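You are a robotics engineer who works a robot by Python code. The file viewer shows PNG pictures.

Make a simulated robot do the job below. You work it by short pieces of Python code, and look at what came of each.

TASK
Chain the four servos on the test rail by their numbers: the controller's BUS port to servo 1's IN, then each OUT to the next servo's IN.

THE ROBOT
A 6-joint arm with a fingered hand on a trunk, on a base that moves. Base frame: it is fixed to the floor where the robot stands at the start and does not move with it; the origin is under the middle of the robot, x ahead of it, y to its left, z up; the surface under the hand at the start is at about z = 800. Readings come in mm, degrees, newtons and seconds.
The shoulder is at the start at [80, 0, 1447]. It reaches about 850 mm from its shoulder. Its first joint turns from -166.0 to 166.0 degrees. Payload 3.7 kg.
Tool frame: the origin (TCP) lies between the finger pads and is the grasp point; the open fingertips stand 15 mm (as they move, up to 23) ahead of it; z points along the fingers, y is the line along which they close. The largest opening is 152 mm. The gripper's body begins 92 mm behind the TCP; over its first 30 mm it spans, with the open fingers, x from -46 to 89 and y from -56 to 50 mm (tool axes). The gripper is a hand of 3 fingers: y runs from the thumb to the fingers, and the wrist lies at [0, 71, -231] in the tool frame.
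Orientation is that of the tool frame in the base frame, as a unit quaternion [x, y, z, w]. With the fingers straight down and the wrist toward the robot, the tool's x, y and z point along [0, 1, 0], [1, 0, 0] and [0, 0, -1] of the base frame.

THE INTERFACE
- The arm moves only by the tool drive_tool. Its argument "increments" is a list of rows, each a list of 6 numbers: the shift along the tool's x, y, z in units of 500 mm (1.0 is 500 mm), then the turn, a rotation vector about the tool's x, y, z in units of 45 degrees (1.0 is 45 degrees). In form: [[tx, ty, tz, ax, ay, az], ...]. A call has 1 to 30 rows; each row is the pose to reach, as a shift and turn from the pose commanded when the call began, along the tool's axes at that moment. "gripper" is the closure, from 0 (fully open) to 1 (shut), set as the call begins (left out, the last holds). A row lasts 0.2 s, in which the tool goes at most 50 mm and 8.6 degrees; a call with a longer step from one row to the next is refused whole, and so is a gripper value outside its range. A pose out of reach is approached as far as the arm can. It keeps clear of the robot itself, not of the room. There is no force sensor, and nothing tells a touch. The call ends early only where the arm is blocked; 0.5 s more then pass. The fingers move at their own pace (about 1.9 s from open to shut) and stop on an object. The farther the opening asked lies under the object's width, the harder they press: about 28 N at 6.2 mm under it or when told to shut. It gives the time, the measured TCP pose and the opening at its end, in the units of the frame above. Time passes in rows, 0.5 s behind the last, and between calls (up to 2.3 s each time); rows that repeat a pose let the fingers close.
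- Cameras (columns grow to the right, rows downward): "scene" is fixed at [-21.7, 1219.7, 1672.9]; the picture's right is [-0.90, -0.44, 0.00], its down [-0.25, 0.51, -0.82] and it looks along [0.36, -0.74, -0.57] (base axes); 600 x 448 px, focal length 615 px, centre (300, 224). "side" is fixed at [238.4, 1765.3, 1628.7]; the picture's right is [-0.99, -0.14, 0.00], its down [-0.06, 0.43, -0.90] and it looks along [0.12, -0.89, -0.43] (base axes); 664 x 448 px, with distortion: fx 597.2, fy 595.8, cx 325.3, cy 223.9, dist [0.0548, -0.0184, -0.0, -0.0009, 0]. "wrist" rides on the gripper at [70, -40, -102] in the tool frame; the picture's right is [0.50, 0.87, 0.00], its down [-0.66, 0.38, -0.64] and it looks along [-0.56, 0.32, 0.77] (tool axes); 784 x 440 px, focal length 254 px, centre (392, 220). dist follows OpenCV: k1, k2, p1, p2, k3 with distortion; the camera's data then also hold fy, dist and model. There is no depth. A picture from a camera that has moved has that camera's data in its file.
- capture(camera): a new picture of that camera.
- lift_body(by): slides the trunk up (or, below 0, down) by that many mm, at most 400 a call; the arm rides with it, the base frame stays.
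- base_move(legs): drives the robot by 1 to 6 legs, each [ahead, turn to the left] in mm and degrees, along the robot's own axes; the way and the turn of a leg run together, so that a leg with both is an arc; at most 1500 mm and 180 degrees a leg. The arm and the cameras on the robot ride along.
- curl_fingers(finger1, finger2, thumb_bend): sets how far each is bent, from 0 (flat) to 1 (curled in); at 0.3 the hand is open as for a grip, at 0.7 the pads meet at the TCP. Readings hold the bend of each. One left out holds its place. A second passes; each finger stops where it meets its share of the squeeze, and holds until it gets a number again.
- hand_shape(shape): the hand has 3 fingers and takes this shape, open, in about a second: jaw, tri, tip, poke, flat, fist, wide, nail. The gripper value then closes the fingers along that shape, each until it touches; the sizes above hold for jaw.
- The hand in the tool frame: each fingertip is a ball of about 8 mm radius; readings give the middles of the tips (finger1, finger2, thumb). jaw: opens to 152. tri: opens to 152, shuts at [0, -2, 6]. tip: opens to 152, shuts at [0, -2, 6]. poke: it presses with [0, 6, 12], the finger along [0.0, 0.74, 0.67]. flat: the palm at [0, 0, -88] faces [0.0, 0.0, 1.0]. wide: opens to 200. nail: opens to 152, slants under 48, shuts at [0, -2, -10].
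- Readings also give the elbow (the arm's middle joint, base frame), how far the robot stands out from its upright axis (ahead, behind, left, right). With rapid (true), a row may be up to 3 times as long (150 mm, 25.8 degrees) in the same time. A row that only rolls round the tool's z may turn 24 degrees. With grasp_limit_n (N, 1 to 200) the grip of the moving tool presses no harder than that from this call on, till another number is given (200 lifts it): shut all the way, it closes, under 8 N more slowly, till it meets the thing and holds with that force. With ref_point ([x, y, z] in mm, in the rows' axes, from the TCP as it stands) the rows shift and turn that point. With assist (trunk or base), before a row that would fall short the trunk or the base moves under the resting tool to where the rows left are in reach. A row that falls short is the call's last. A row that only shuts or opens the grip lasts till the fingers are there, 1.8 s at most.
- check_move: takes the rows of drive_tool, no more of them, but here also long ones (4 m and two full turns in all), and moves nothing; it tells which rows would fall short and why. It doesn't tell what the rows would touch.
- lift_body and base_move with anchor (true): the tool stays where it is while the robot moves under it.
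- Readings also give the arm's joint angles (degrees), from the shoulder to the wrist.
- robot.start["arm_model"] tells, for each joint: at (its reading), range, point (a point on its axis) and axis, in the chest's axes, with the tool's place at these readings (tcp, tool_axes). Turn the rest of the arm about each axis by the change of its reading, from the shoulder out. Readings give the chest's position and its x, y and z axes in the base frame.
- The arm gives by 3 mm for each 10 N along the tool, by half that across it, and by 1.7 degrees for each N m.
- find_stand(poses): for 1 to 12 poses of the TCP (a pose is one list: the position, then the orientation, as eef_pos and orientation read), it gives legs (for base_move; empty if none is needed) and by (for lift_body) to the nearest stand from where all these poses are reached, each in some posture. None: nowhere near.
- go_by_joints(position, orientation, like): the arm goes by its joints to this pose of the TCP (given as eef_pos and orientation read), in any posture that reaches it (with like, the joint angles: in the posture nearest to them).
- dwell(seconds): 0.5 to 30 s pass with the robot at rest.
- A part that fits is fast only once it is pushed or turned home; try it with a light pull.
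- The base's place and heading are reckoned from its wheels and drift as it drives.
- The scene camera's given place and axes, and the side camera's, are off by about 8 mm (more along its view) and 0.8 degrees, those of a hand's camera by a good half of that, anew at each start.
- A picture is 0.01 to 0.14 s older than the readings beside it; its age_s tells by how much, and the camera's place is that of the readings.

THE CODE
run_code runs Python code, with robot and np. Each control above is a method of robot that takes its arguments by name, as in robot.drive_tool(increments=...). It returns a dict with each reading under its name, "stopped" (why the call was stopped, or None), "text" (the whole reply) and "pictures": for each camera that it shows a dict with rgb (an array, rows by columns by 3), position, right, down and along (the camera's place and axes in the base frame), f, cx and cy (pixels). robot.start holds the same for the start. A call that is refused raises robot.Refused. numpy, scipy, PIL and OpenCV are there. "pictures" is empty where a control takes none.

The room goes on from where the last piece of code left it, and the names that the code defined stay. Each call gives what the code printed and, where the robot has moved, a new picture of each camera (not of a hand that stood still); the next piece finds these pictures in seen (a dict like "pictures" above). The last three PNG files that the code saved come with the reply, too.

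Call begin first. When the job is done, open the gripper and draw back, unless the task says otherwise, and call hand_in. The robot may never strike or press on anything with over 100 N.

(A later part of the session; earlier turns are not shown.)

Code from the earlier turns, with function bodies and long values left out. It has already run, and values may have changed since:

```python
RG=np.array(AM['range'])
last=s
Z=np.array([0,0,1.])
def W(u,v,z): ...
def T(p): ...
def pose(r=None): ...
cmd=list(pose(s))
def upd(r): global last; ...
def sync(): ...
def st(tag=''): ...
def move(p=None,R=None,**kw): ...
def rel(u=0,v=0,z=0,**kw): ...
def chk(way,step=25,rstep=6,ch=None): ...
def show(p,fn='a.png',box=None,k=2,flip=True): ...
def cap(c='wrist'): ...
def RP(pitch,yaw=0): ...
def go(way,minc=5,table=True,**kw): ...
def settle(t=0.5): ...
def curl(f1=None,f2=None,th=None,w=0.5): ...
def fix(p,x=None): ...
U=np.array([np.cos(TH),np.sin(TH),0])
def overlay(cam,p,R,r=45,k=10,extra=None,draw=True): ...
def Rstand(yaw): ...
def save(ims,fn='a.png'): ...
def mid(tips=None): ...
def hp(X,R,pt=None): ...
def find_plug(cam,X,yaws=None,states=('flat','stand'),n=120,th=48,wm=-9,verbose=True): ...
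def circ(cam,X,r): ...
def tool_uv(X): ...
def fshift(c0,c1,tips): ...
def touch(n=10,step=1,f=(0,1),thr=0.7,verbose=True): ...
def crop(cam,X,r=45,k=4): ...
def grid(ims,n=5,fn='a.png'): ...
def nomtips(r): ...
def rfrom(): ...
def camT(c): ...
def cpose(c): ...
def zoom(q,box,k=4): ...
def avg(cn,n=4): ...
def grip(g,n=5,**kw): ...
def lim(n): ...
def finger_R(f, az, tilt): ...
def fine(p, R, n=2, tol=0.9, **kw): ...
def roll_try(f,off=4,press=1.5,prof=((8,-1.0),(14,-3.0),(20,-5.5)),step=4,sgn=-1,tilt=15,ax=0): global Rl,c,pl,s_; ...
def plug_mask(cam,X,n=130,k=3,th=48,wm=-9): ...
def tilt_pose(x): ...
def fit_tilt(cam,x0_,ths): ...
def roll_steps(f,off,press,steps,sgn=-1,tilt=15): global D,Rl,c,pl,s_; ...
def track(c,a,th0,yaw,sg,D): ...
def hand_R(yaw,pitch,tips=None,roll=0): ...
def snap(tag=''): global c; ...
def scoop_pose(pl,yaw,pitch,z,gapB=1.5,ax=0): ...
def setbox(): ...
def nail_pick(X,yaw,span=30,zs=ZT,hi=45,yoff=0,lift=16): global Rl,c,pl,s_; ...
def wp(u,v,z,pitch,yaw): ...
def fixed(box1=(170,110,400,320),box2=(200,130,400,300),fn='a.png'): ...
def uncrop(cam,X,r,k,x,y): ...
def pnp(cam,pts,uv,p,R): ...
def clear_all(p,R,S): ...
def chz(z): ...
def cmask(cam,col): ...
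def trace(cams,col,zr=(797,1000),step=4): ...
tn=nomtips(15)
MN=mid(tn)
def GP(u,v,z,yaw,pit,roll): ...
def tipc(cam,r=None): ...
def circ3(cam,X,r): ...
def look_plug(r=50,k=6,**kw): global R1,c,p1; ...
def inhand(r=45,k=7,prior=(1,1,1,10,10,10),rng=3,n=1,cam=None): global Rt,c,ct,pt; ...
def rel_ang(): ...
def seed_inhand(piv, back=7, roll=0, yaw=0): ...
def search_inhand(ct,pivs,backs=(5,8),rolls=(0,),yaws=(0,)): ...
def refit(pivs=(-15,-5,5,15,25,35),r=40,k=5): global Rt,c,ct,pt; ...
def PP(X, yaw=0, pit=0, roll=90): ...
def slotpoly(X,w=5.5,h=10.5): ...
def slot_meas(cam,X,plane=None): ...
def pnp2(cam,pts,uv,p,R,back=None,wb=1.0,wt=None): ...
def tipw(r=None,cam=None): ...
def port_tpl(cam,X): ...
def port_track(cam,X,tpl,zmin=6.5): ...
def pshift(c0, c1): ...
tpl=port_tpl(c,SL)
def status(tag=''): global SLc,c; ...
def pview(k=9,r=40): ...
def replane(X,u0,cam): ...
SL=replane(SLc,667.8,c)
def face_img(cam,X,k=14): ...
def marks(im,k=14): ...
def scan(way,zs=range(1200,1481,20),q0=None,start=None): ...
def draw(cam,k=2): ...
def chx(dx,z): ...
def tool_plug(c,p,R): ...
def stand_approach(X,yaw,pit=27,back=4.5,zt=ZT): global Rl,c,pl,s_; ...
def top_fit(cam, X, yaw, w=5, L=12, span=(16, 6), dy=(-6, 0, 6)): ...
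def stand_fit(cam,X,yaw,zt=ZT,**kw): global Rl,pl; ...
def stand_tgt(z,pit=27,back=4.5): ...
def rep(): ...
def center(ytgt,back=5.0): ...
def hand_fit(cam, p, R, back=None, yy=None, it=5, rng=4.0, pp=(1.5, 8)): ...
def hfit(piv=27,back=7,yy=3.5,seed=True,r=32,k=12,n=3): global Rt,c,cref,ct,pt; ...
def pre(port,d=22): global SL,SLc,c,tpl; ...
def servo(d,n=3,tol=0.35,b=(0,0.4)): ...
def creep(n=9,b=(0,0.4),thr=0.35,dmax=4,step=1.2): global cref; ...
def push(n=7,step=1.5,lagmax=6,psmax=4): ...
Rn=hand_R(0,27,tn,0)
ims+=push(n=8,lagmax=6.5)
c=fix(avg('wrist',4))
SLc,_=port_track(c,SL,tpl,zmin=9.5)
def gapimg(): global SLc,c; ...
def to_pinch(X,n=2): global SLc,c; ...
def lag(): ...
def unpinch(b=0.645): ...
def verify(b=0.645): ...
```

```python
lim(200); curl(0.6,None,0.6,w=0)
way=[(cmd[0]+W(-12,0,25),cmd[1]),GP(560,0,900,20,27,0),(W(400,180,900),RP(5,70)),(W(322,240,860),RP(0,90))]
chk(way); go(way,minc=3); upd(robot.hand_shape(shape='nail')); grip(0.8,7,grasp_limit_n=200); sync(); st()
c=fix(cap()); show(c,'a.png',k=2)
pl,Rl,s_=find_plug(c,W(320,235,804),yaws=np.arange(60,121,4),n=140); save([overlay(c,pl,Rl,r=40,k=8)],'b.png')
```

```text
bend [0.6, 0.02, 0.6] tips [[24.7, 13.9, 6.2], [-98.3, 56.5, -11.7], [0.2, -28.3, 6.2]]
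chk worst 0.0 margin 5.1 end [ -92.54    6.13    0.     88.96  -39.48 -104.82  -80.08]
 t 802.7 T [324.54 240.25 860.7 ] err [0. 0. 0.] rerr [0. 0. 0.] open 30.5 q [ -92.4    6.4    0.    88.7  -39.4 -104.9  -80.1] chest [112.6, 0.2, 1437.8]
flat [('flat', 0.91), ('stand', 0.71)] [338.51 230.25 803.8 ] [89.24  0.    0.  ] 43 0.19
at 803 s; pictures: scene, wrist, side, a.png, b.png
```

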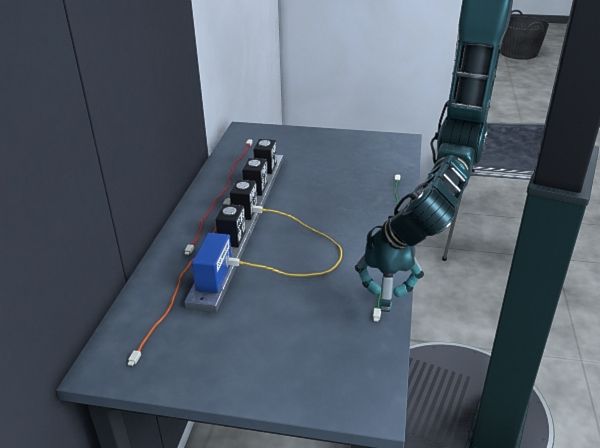

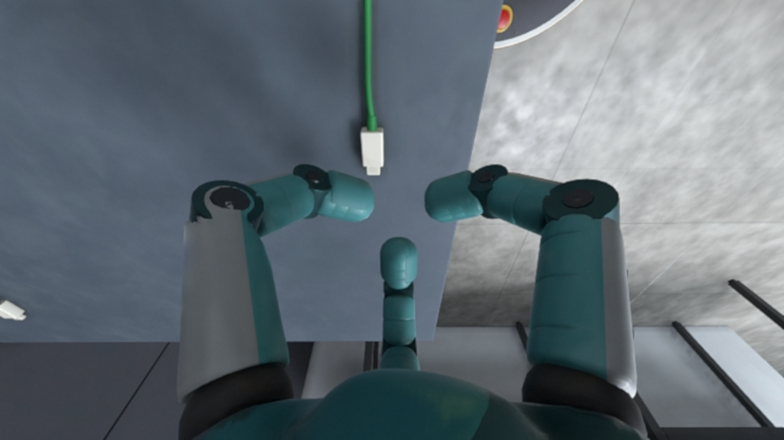

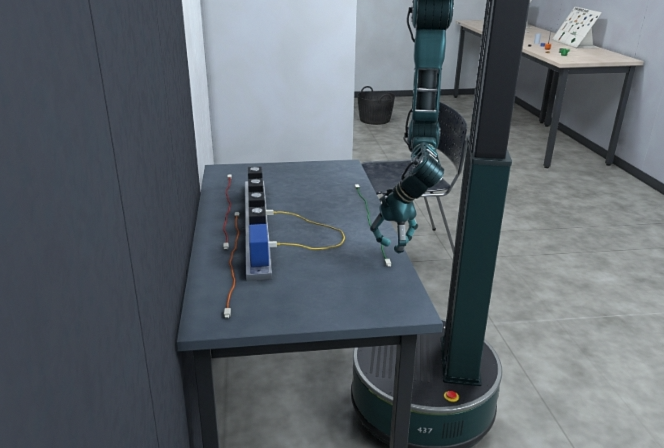

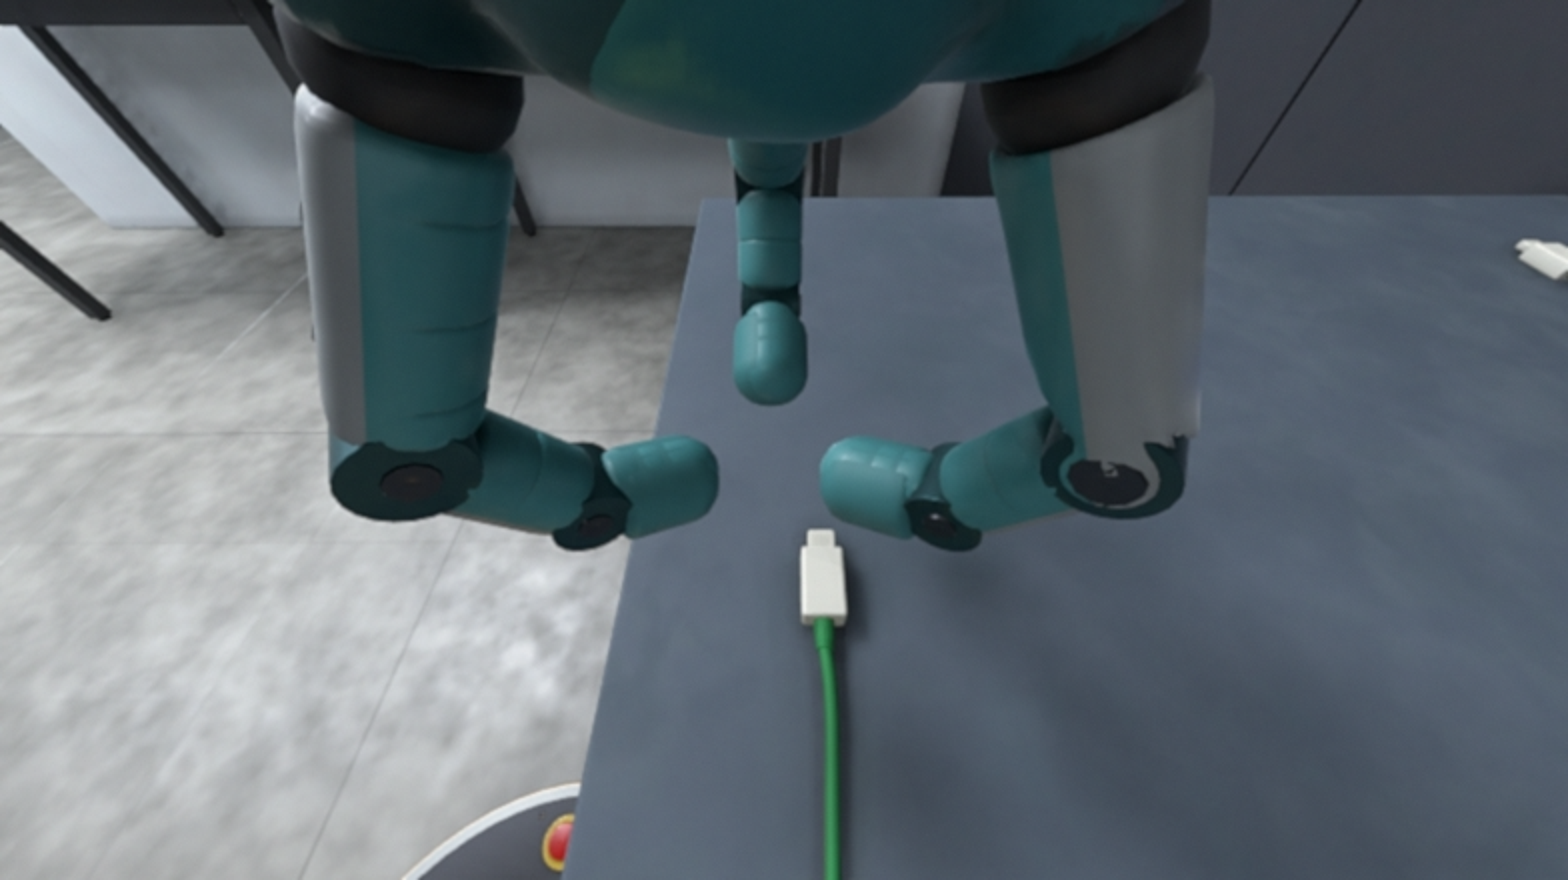

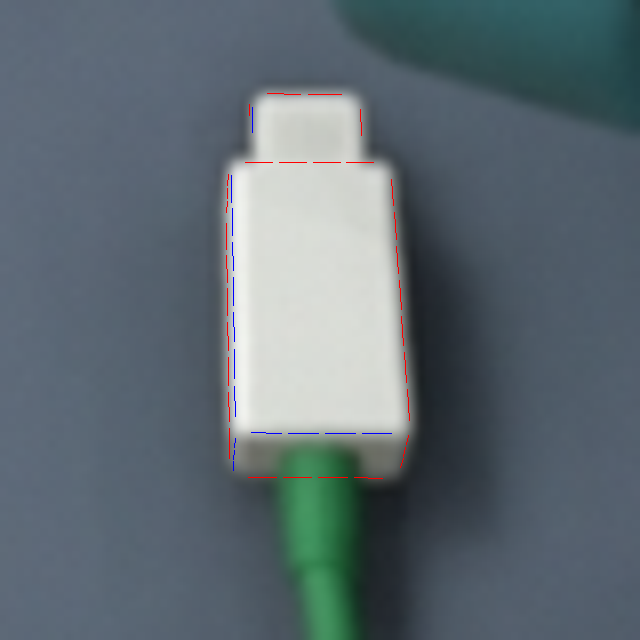

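```python
ims=nail_pick(pl,89,span=9); save(ims); st()
wayG=[wp(380,170,900,25,85),wp(470,60,1000,45,60),wp(600,-12,1010,45,35),wp(700,-12,1000,42,28)]
scan(wayG,range(1340,1481,35))
```

```text
flat [('flat', 0.9), ('stand', 0.66)] [338.62 229.87 803.8 ] [89.03  0.    0.  ] 32 0.21
flat [('flat', 0.92), ('stand', 0.69)] [337.73 228.83 803.8 ] [89.25  0.    0.  ] 31 0.21
down [ 0.36 -0.67  1.8 ]
16.7
16.2 [[14.6, 8.6, -9.3], [-13.3, 7.6, -11.1], [-0.3, -16.6, -9.7]]
 t 810.8 T [339.43 238.91 814.7 ] err [-0.69  0.53 -1.3 ] rerr [-0.09  0.21 -0.18] open 16.2 q [-89.6   7.8   0.   76.8 -38.4 -95.5 -75. ] chest [112.6, 0.2, 1437.8]
[(1340, 23), (1375, 1), (1410, 'ok6'), (1445, 'ok12'), (1480, 'ok19')]
at 811 s; pictures: scene, wrist, side, a.png
```

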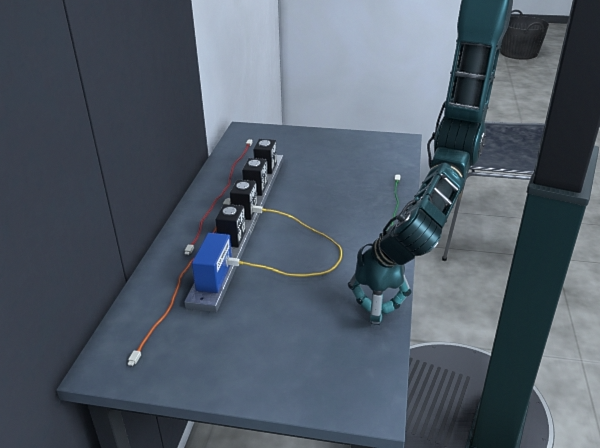

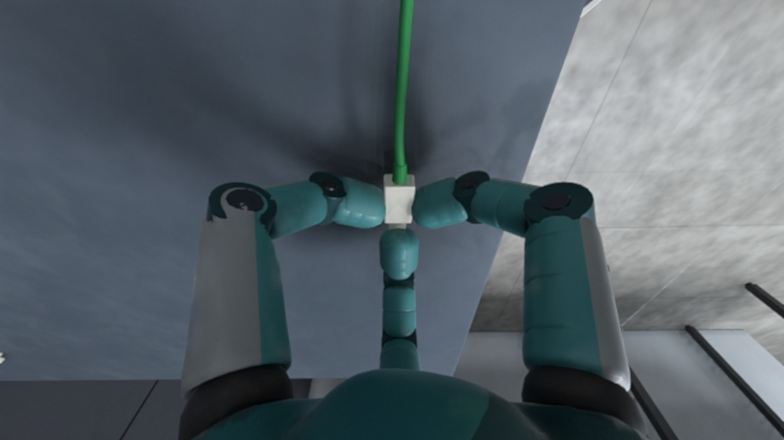

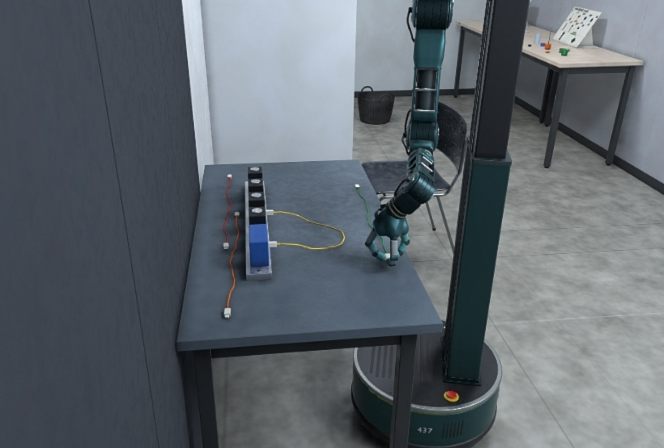

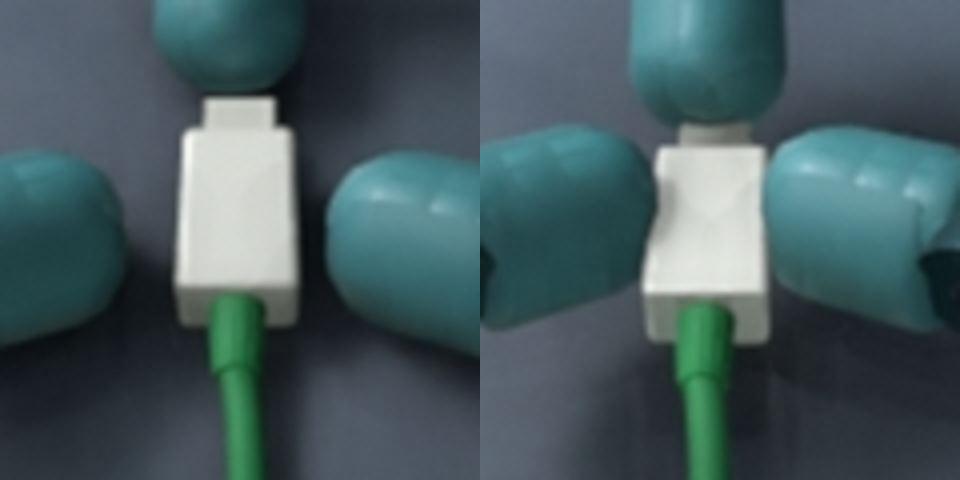

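```python
wayG=[wp(360,190,900,25,88),wp(420,110,1040,50,75),wp(540,20,1090,55,50),wp(660,-15,1040,50,35),wp(730,-15,1000,44,28)]
chk(wayG); go(wayG,step=20,rstep=5); settle(); st(); c=fix(cap()); show(c,'a.png',k=2); fixed(fn='b.png')
```

```text
chk worst 0.0 margin 2.0 end [-19.98  20.21   0.    91.63 -23.35 -79.97 -72.52]
SHORT time_s: 814.3
eef_pos: [368.4, 230.3, 1035.4]
orientation: [-0.466, 0.784, 0.359, 0.201]
opening: 14.9
shape: nail
bend: [0.72, 0.73, 0.58]
fingertips: [[14.6, 8.6, -9.3], [-11.6, 7.5, -10.9], [-0.3, -16.6, -9.7]]
joint angles: [-34.0, -22.9, 0.0, 143.9, 0.2, -79.4, -102.4]
elbow: [109.8, -55.6, 1110.6]
out of reach, approached as far as the arm can: row 15 (row 15: the arm would meet the robot's body; short by 11.0 mm and 2.0 degrees)
joints allow a turn about the tool's z of: [40.0, 0.0]
trunk travel left (down, up): [-798.0, 42.0]
robot x, y, heading: [113.3, -1.9, -0.2]
stands out: [325.0,
Traceback (most recent call last):
  File "code140", line 2, in <module>
    chk(wayG); go(wayG,step=20,rstep=5); settle(); st(); c=fix(cap()); show(c,'a.png',k=2); fixed(fn='b.png')
               ~~^^^^^^^^^^^^^^^^^^^^^^
  File "code16", line 37, in go
    if not path(way,**kw): raise RuntimeError('short')
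                           ^^^^^^^^^^^^^^^^^^^^^^^^^^^
RuntimeError: short
at 814 s; pictures: scene, wrist, side
```

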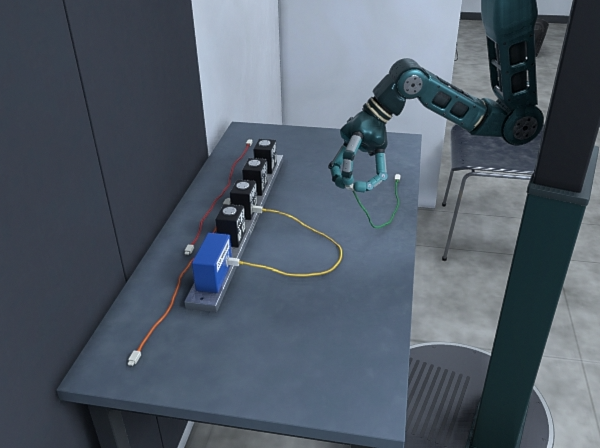

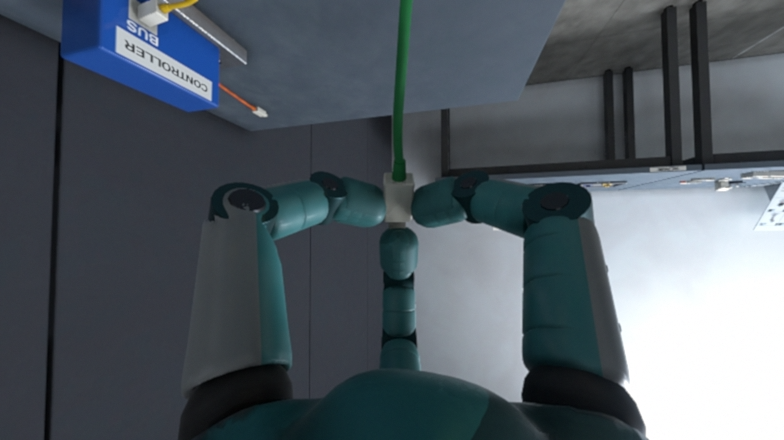

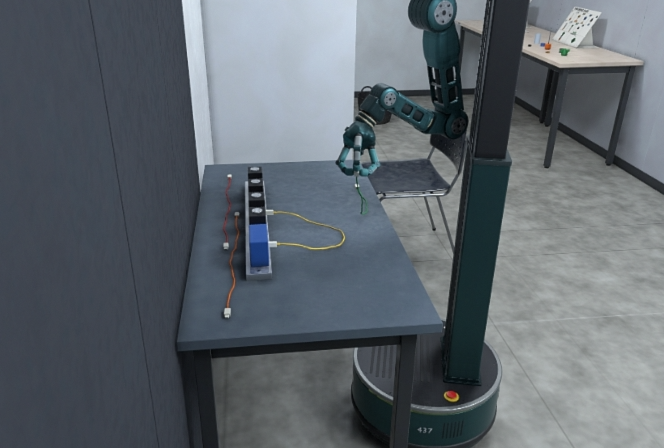

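```python
RG[1,0]=-15.0
wayG=[wp(500,110,1035,44,70),wp(600,30,1055,48,50),wp(670,-15,1035,48,35),wp(730,-15,1000,44,28)]
sv=RG[1,0]; RG[1,0]=-25; chk(wayG); go(wayG,step=20,rstep=5); RG[1,0]=sv; settle(); st(); c=fix(cap()); show(c,'a.png',k=2); fixed(fn='b.png')
```

```text
chk worst 0.0 margin 5.0 end [-20.    20.2    0.    91.65 -23.36 -79.98 -72.51]
 t 819.9 T [ 736.23  -11.   1008.5 ] err [-2.6  -0.67  4.41] rerr [-0.38 -0.34  0.12] open 15.9 q [-20.1  19.7   0.   93.  -23.7 -80.5 -72.8] chest [112.6, 0.1, 1437.8]
at 820 s; pictures: scene, wrist, side, a.png, b.png
```

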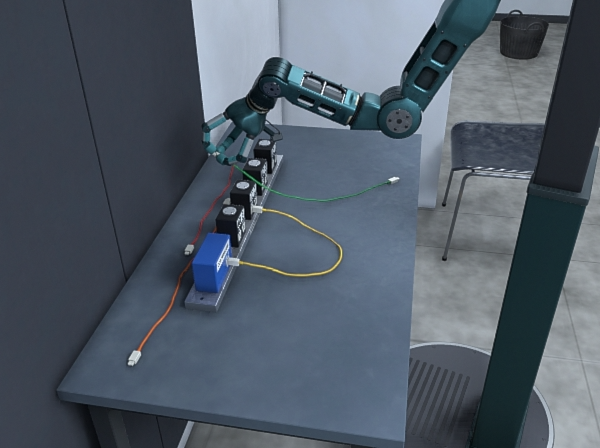

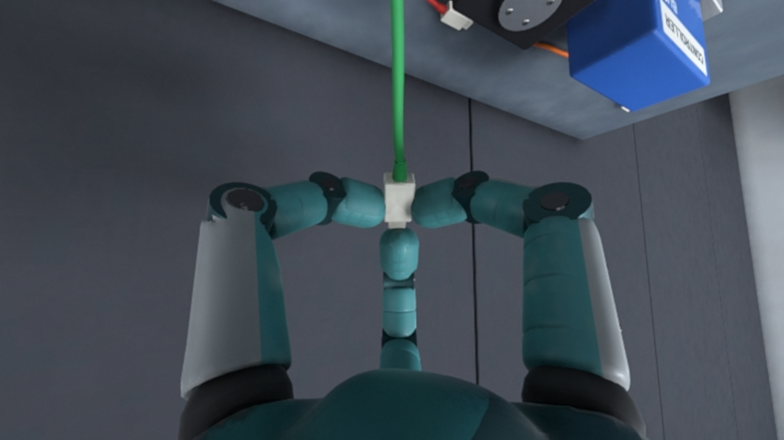

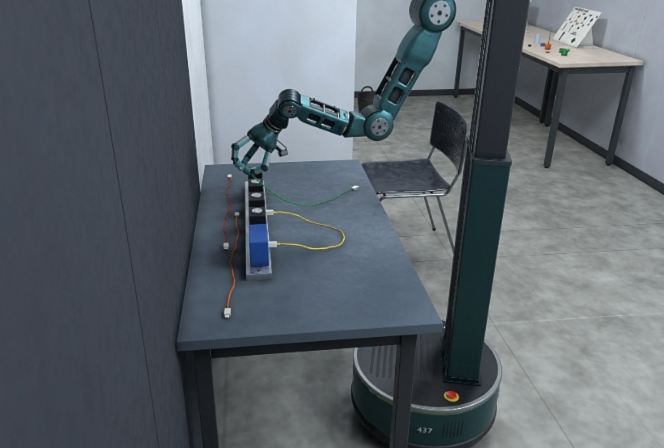

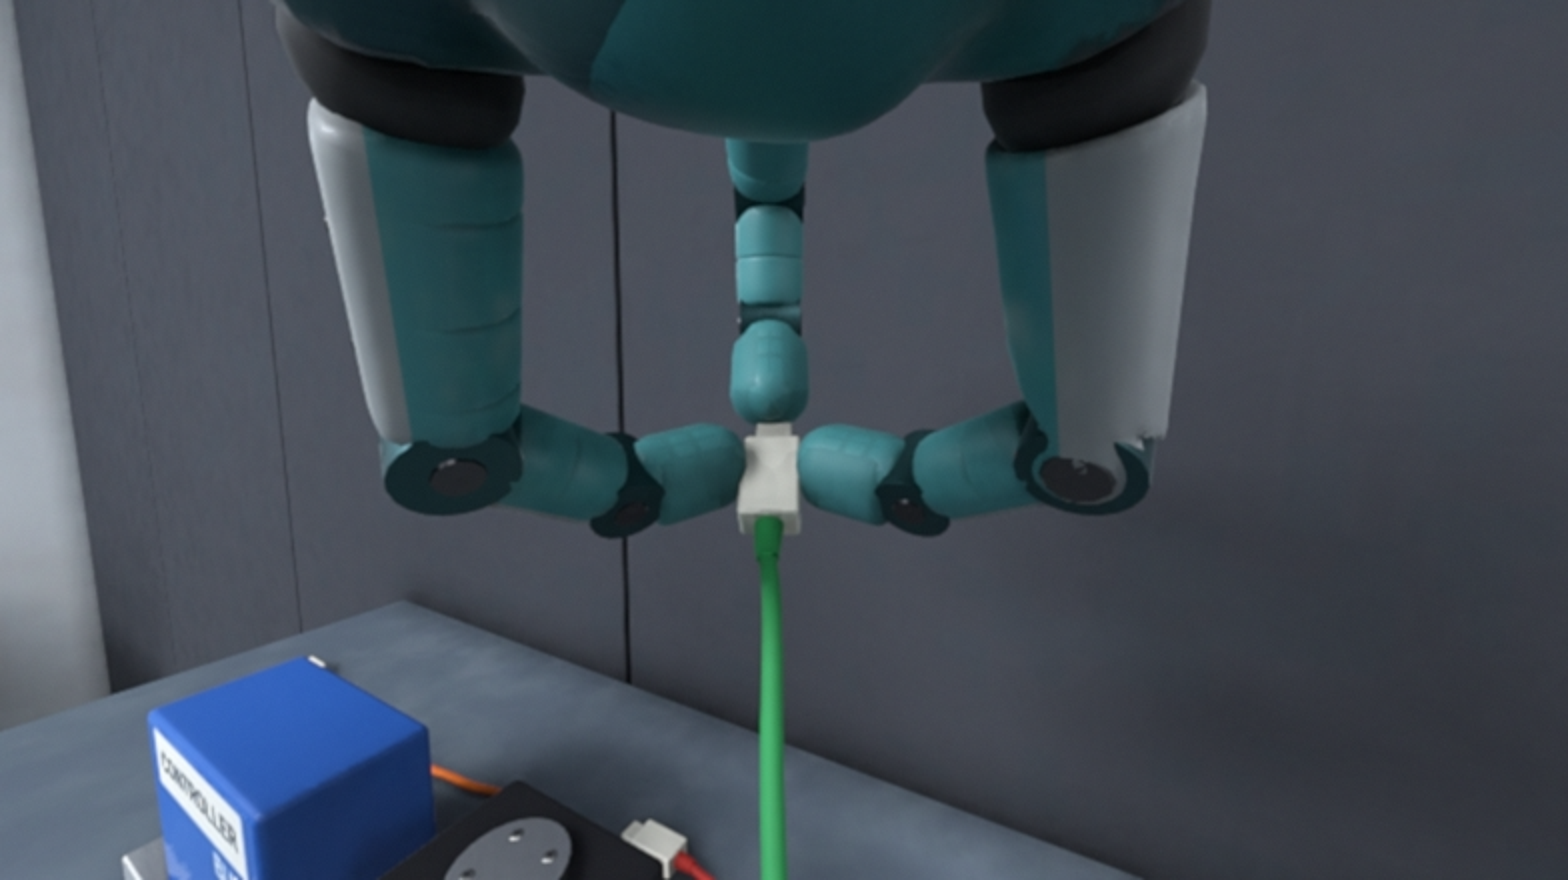

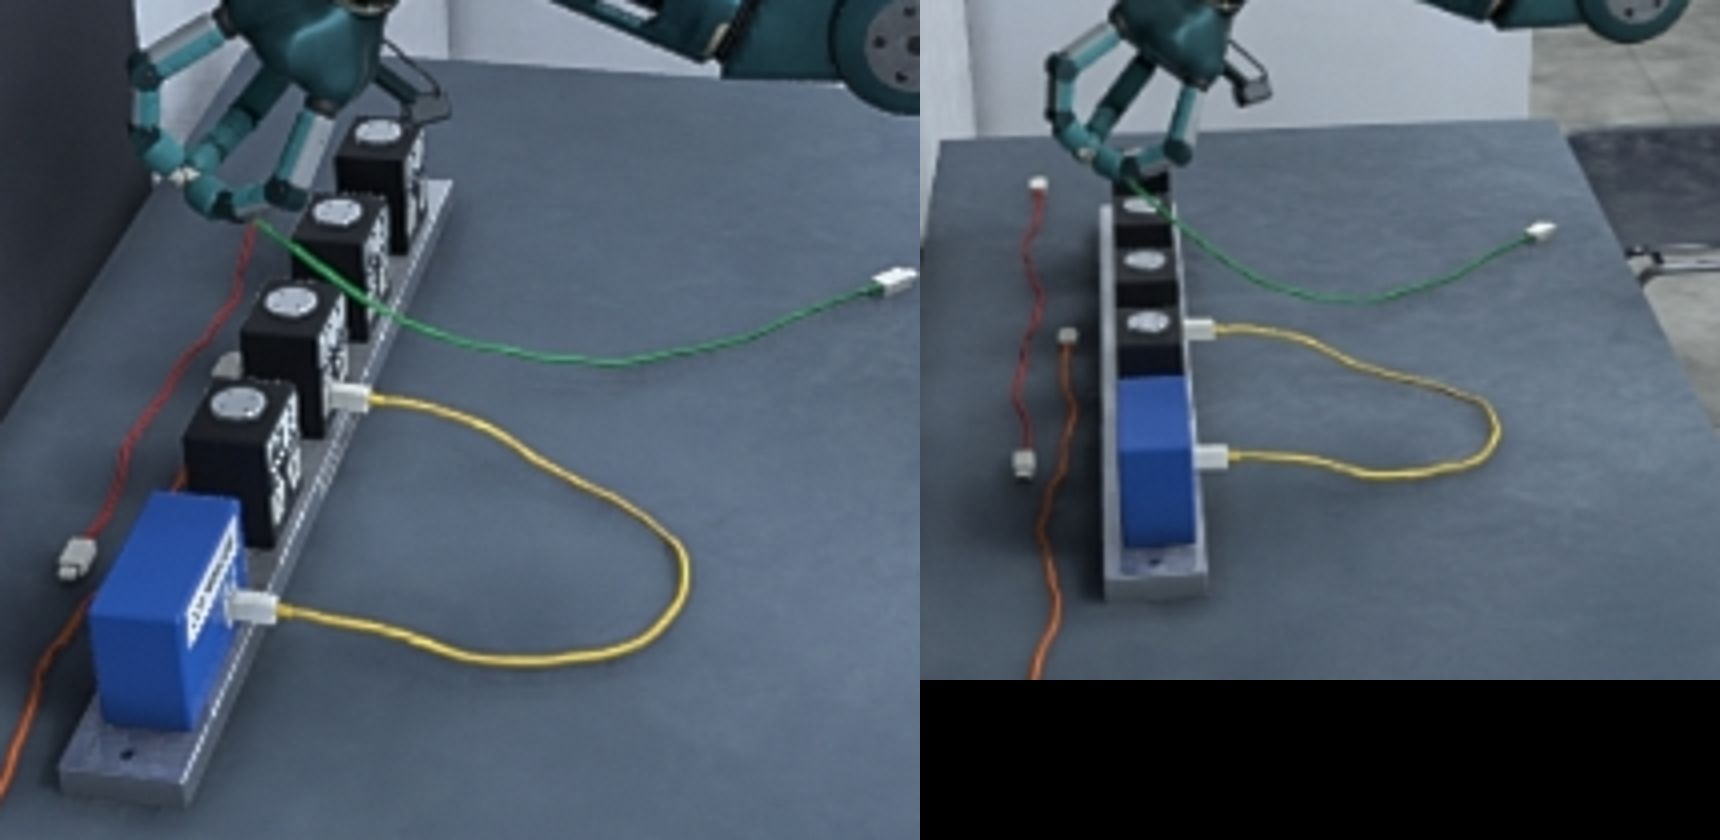

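```python
way=[wp(780,15,950,42,20),wp(775,25,925,38,30),wp(738,75,925,25,60),wp(708,112,916,10,80),wp(690,122,911,0,90)]
scan(way,range(1260,1441,30))
```

```text
[(1260, 'ok8'), (1290, 'ok13'), (1320, 'ok17'), (1350, 'ok22'), (1380, 'ok27'), (1410, 'ok32'), (1440, 'ok29')]
at 820 s; pictures: none, as the robot has not moved
```

```python
go(way[:2],step=15,rstep=5); ims=[zoom(cap('scene'),(190,130,310,260),6)]
go(way[2:],step=12,rstep=4,minc=3); go([wp(686,150,912,0,90),wp(682,121,906,0,90)],step=10,minc=1); settle(); ims.append(zoom(cap('scene'),(190,130,310,260),6)); st()
c=fix(cap()); show(c,'a.png',k=2); save(ims,'b.png')
```

```text
t 829.5 T [681.05 130.8  902.1 ] err [-0.97 -0.23  0.1 ] rerr [ 0.04 -0.11  0.06] open 13.6 q [ -42.2   34.9    0.    53.1  -35.5  -67.6 -115.4] chest [112.7, 0.3, 1437.8]
at 829 s; pictures: scene, wrist, side, a.png, b.png
```

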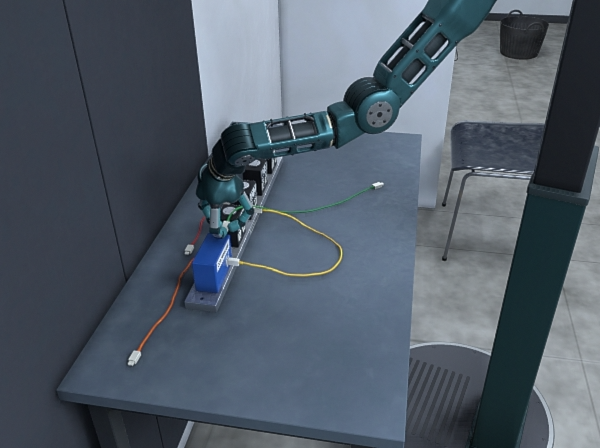

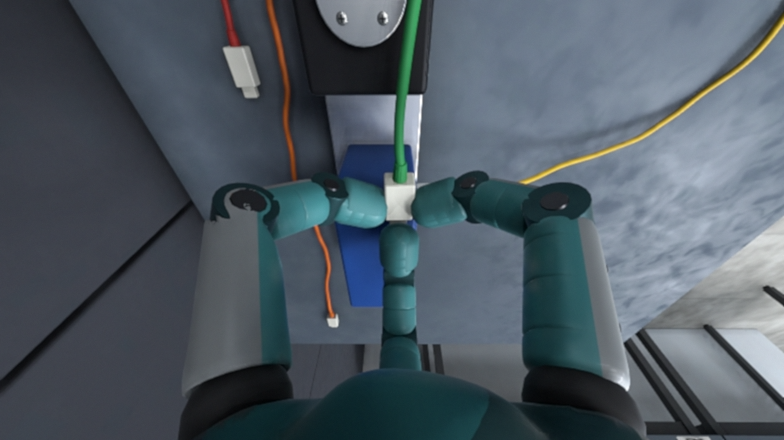

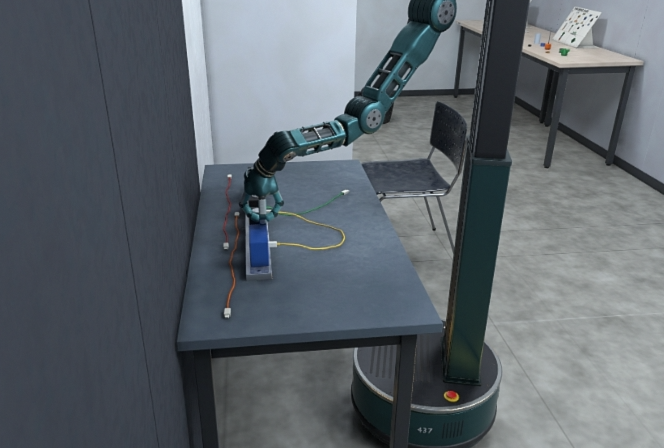

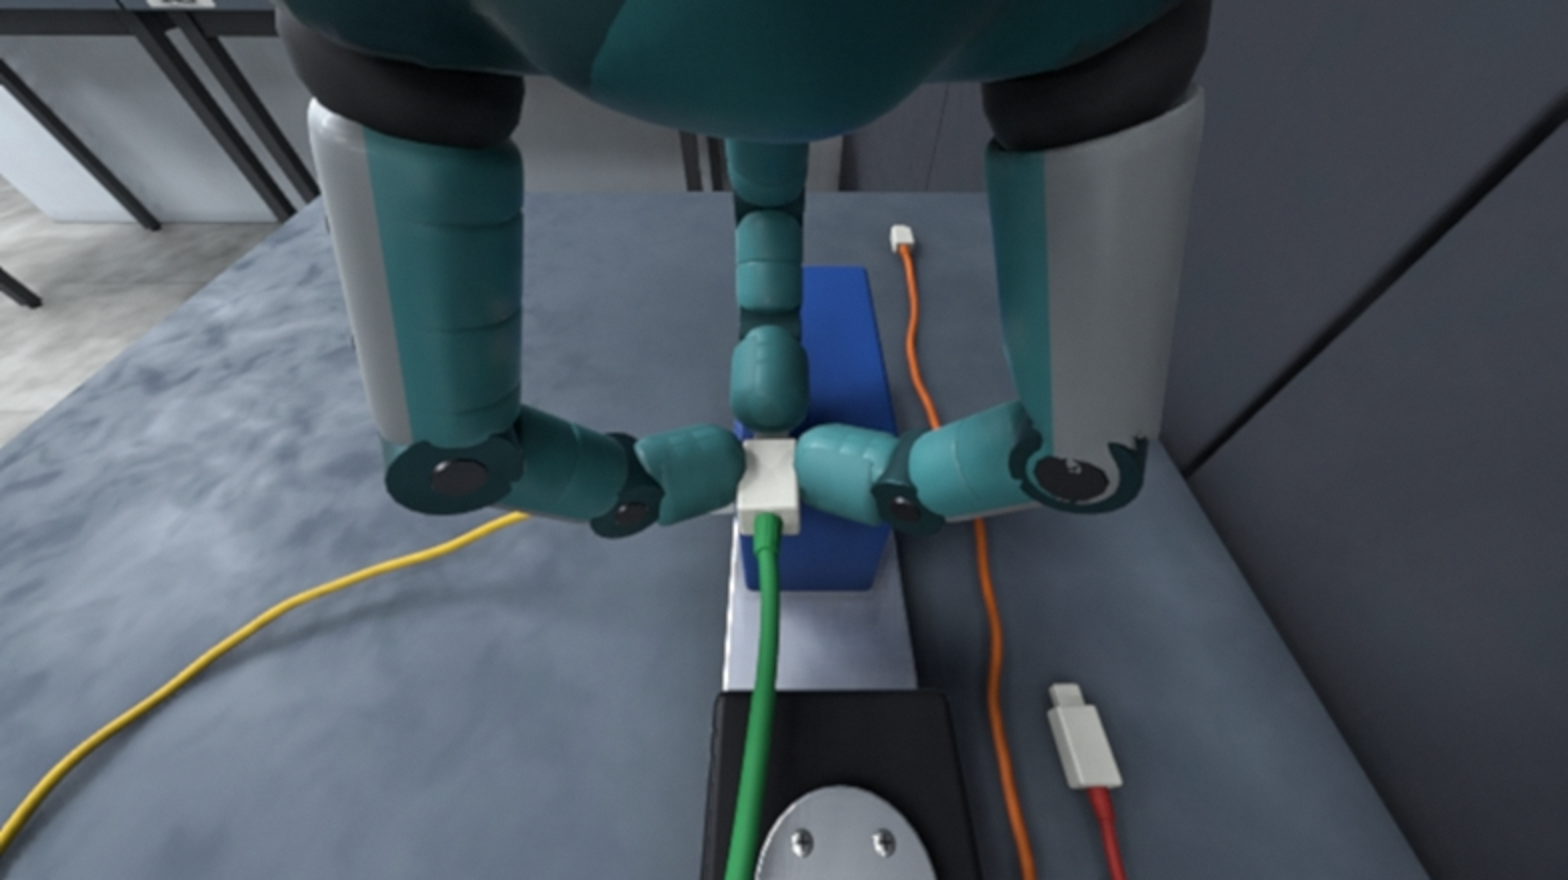

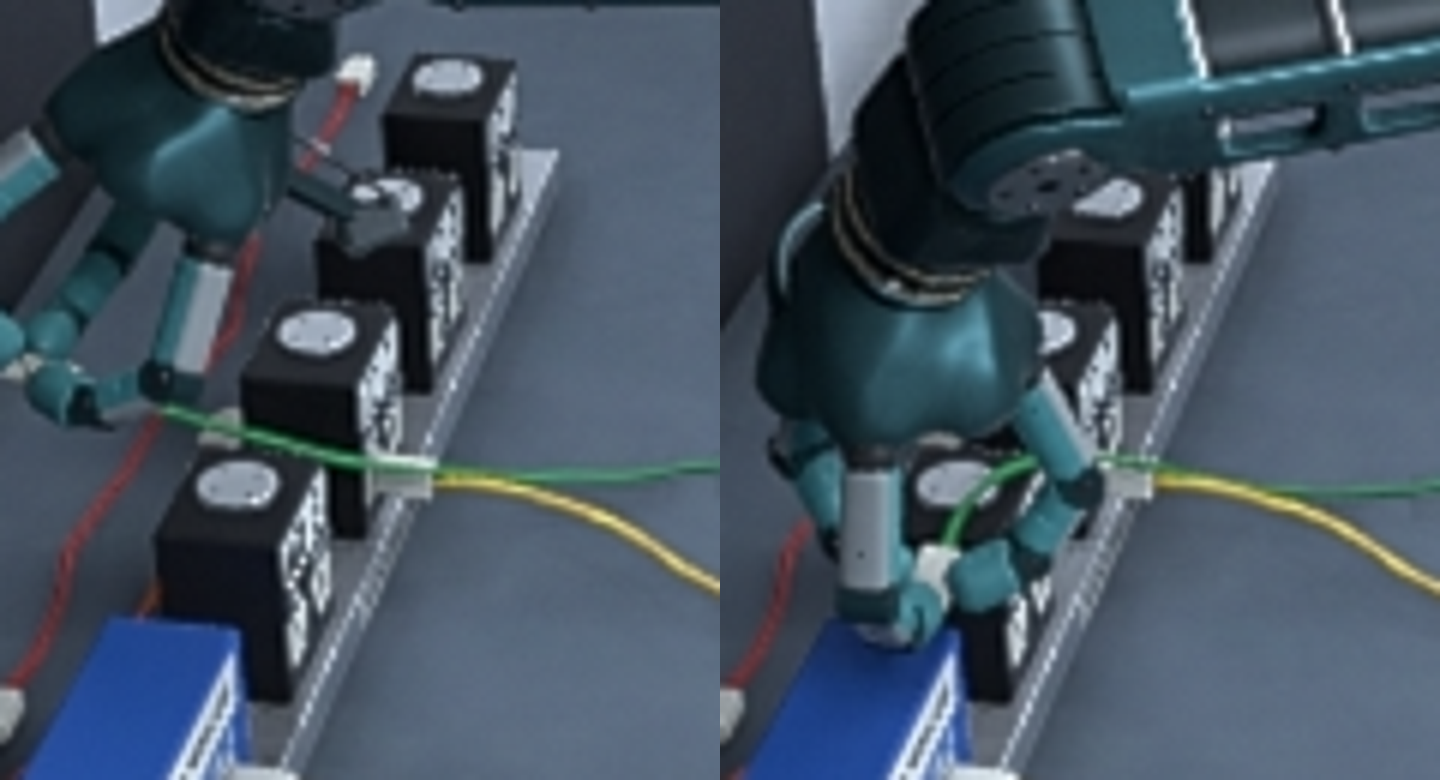

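```python
go([wp(700,118,925,5,88),wp(765,85,925,15,75),wp(770,90,905,12,80)],step=12,rstep=4,minc=3); ims=[zoom(cap('scene'),(190,130,310,260),6)]
go([wp(735,112,914,4,90),wp(682,121,908,0,90)],step=10,rstep=4,minc=1); settle(); ims.append(zoom(cap('scene'),(190,130,310,260),6)); st()
c=fix(cap()); show(c,'a.png',k=2); save(ims,'b.png')
```

```text
Traceback (most recent call last):
  File "code144", line 1, in <module>
    go([wp(700,118,925,5,88),wp(765,85,925,15,75),wp(770,90,905,12,80)],step=12,rstep=4,minc=3); ims=[zoom(cap('scene'),(190,130,310,260),6)]
    ~~^^^^^^^^^^^^^^^^^^^^^^^^^^^^^^^^^^^^^^^^^^^^^^^^^^^^^^^^^^^^^^^^^^^^^^^^^^^^^^^^^^^^^^^^^
  File "code16", line 36, in go
    if worst>1: raise RuntimeError(f'unreachable {worst} {q}')
                ^^^^^^^^^^^^^^^^^^^^^^^^^^^^^^^^^^^^^^^^^^^^^^
RuntimeError: unreachable 12.364019104093616 [ -31.34   51.68    0.     20.    -31.8   -46.07 -102.93]
at 829 s; pictures: none, as the robot has not moved
```

```python
go([wp(688,121,920,0,90)],minc=1); upd(robot.lift_body(by=-100,anchor=True)); settle(); sync(); st()
go([wp(700,118,925,5,88),wp(765,85,925,15,75),wp(770,90,905,12,80)],step=12,rstep=4,minc=3); ims=[zoom(cap('scene'),(190,130,310,260),6)]
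go([wp(735,112,914,4,90),wp(682,121,908,0,90)],step=10,rstep=4,minc=1); settle(); ims.append(zoom(cap('scene'),(190,130,310,260),6)); st()
c=fix(cap()); show(c,'a.png',k=2); save(ims,'b.png')
```

```text
t 833.1 T [688.16 129.86 917.2 ] err [0. 0. 0.] rerr [0. 0. 0.] open 13.2 q [ -41.7   37.     0.    74.1  -32.4  -86.5 -129. ] chest [113.3, 1.3, 1339.4]
 t 839.7 T [680.59 133.63 904.7 ] err [-1.43  2.6   0.7 ] rerr [-0.15  0.06 -0.1 ] open 13.6 q [ -42.3   35.6    0.    73.8  -32.8  -85.8 -127.8] chest [113.3, 1.3, 1339.4]
at 840 s; pictures: scene, wrist, side, a.png, b.png
```

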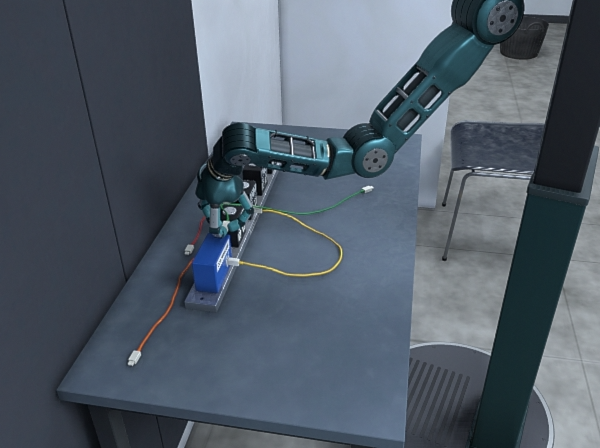

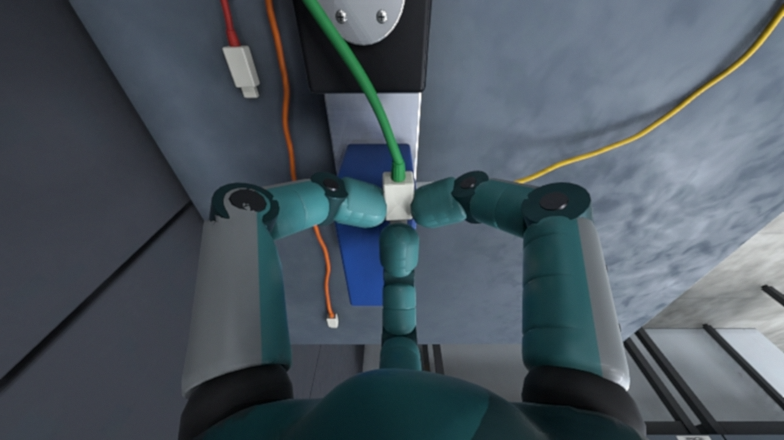

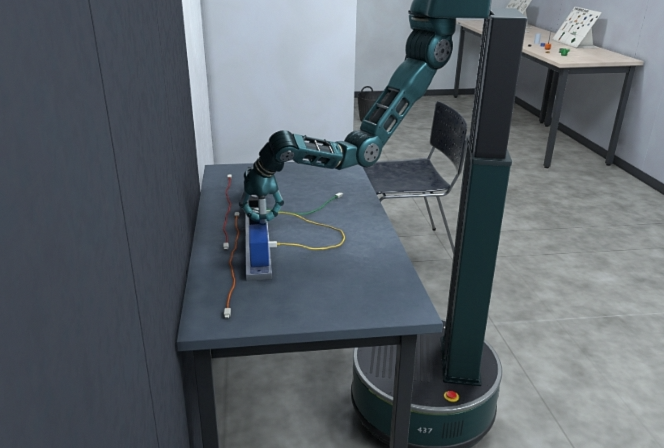

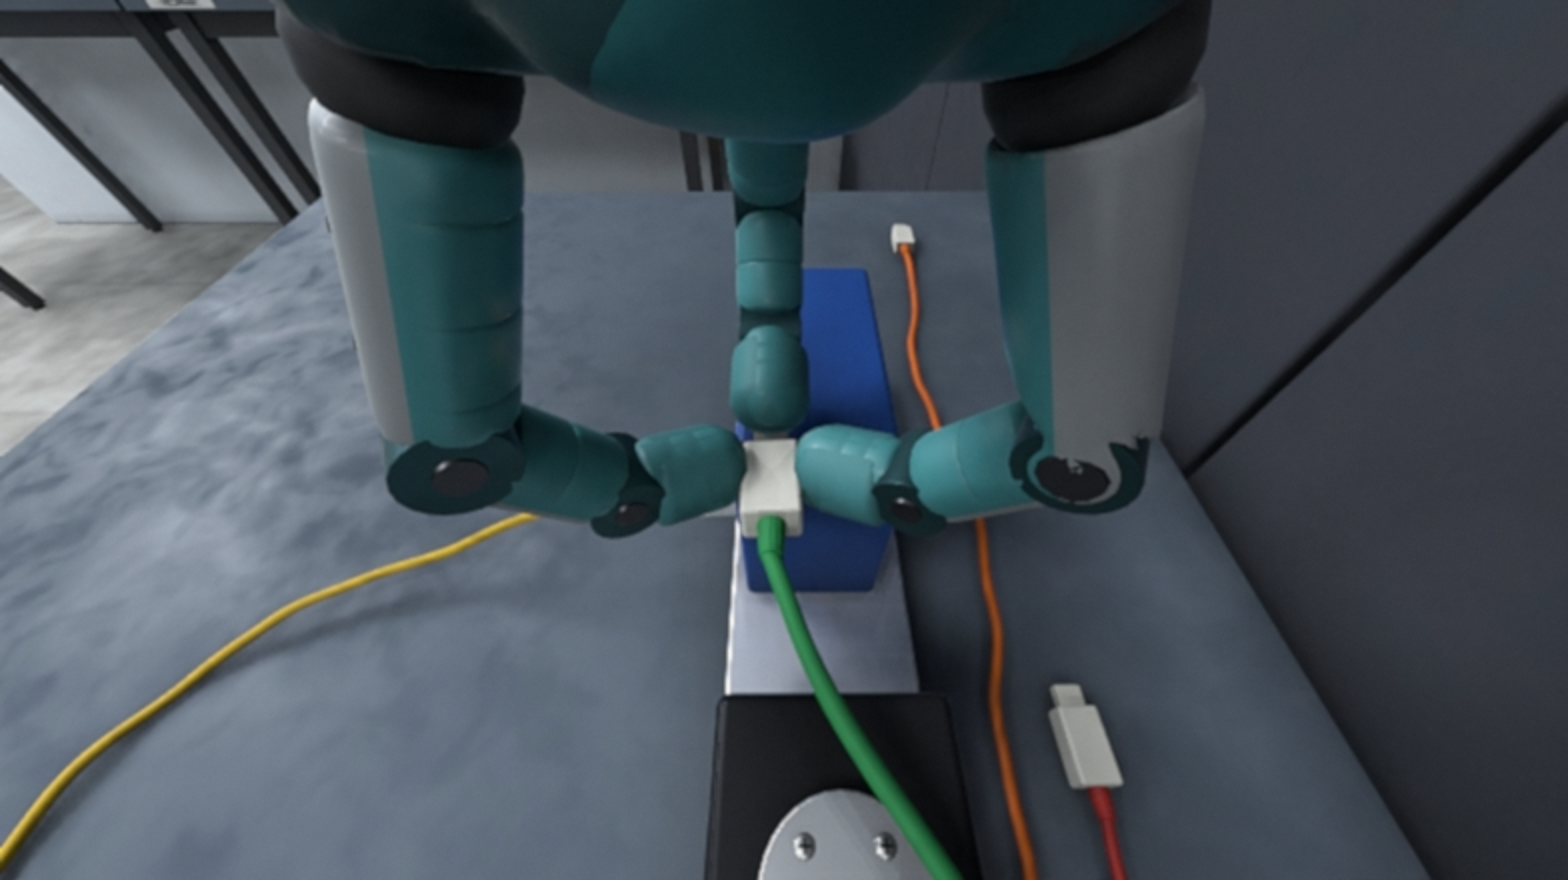

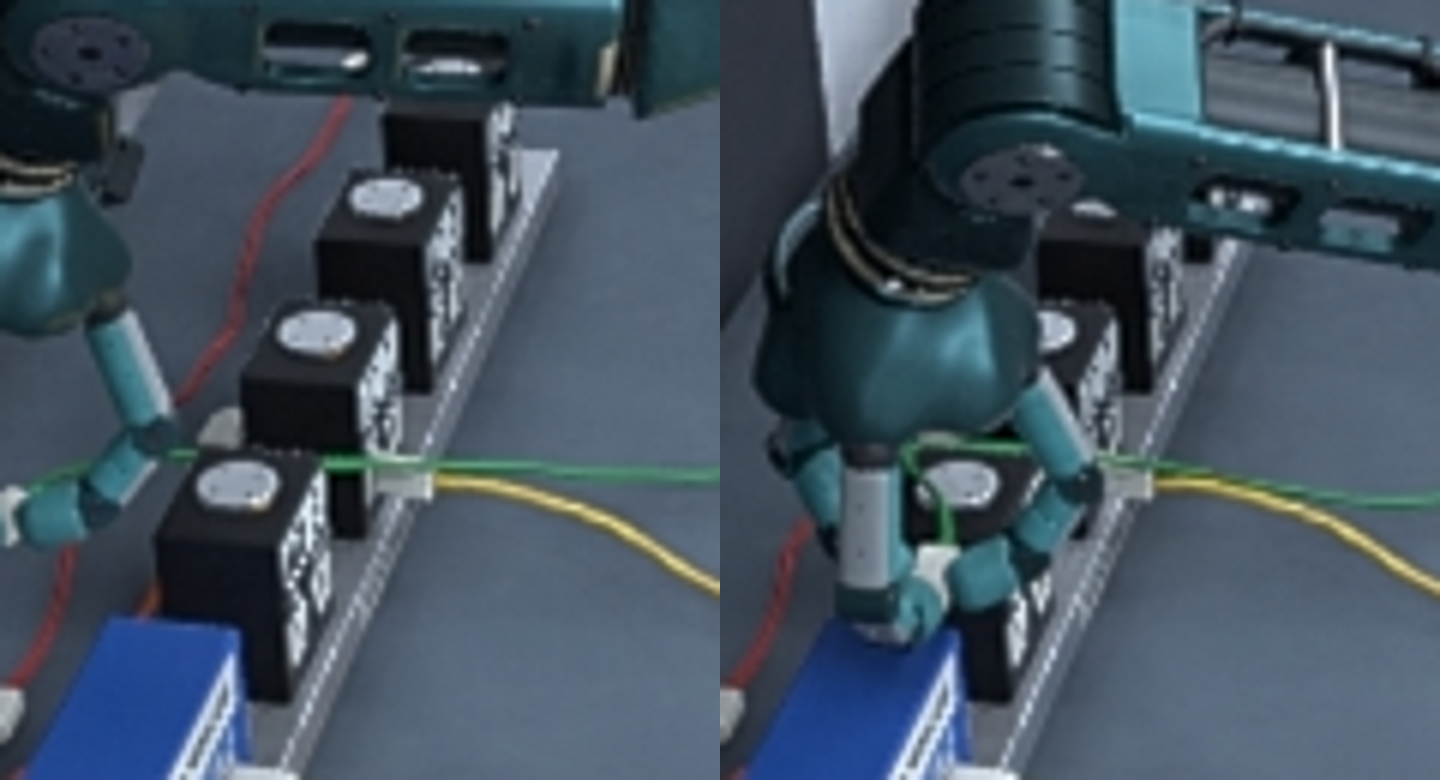

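```python
go([wp(660,140,915,0,92),wp(682,119,908,0,90)],step=10,rstep=4,minc=1); settle(); st()
c=fix(cap()); show(c,'a.png',k=1); save([zoom(cap('scene'),(190,130,310,260),6)],'b.png')
```

```text
t 842.5 T [680.81 129.21 904.8 ] err [-1.21  0.18  0.8 ] rerr [-0.26  0.02  0.22] open 13.5 q [ -42.    35.3    0.    74.5  -32.6  -85.7 -128.4] chest [113.3, 1.3, 1339.4]
at 843 s; pictures: scene, wrist, side, a.png, b.png
```

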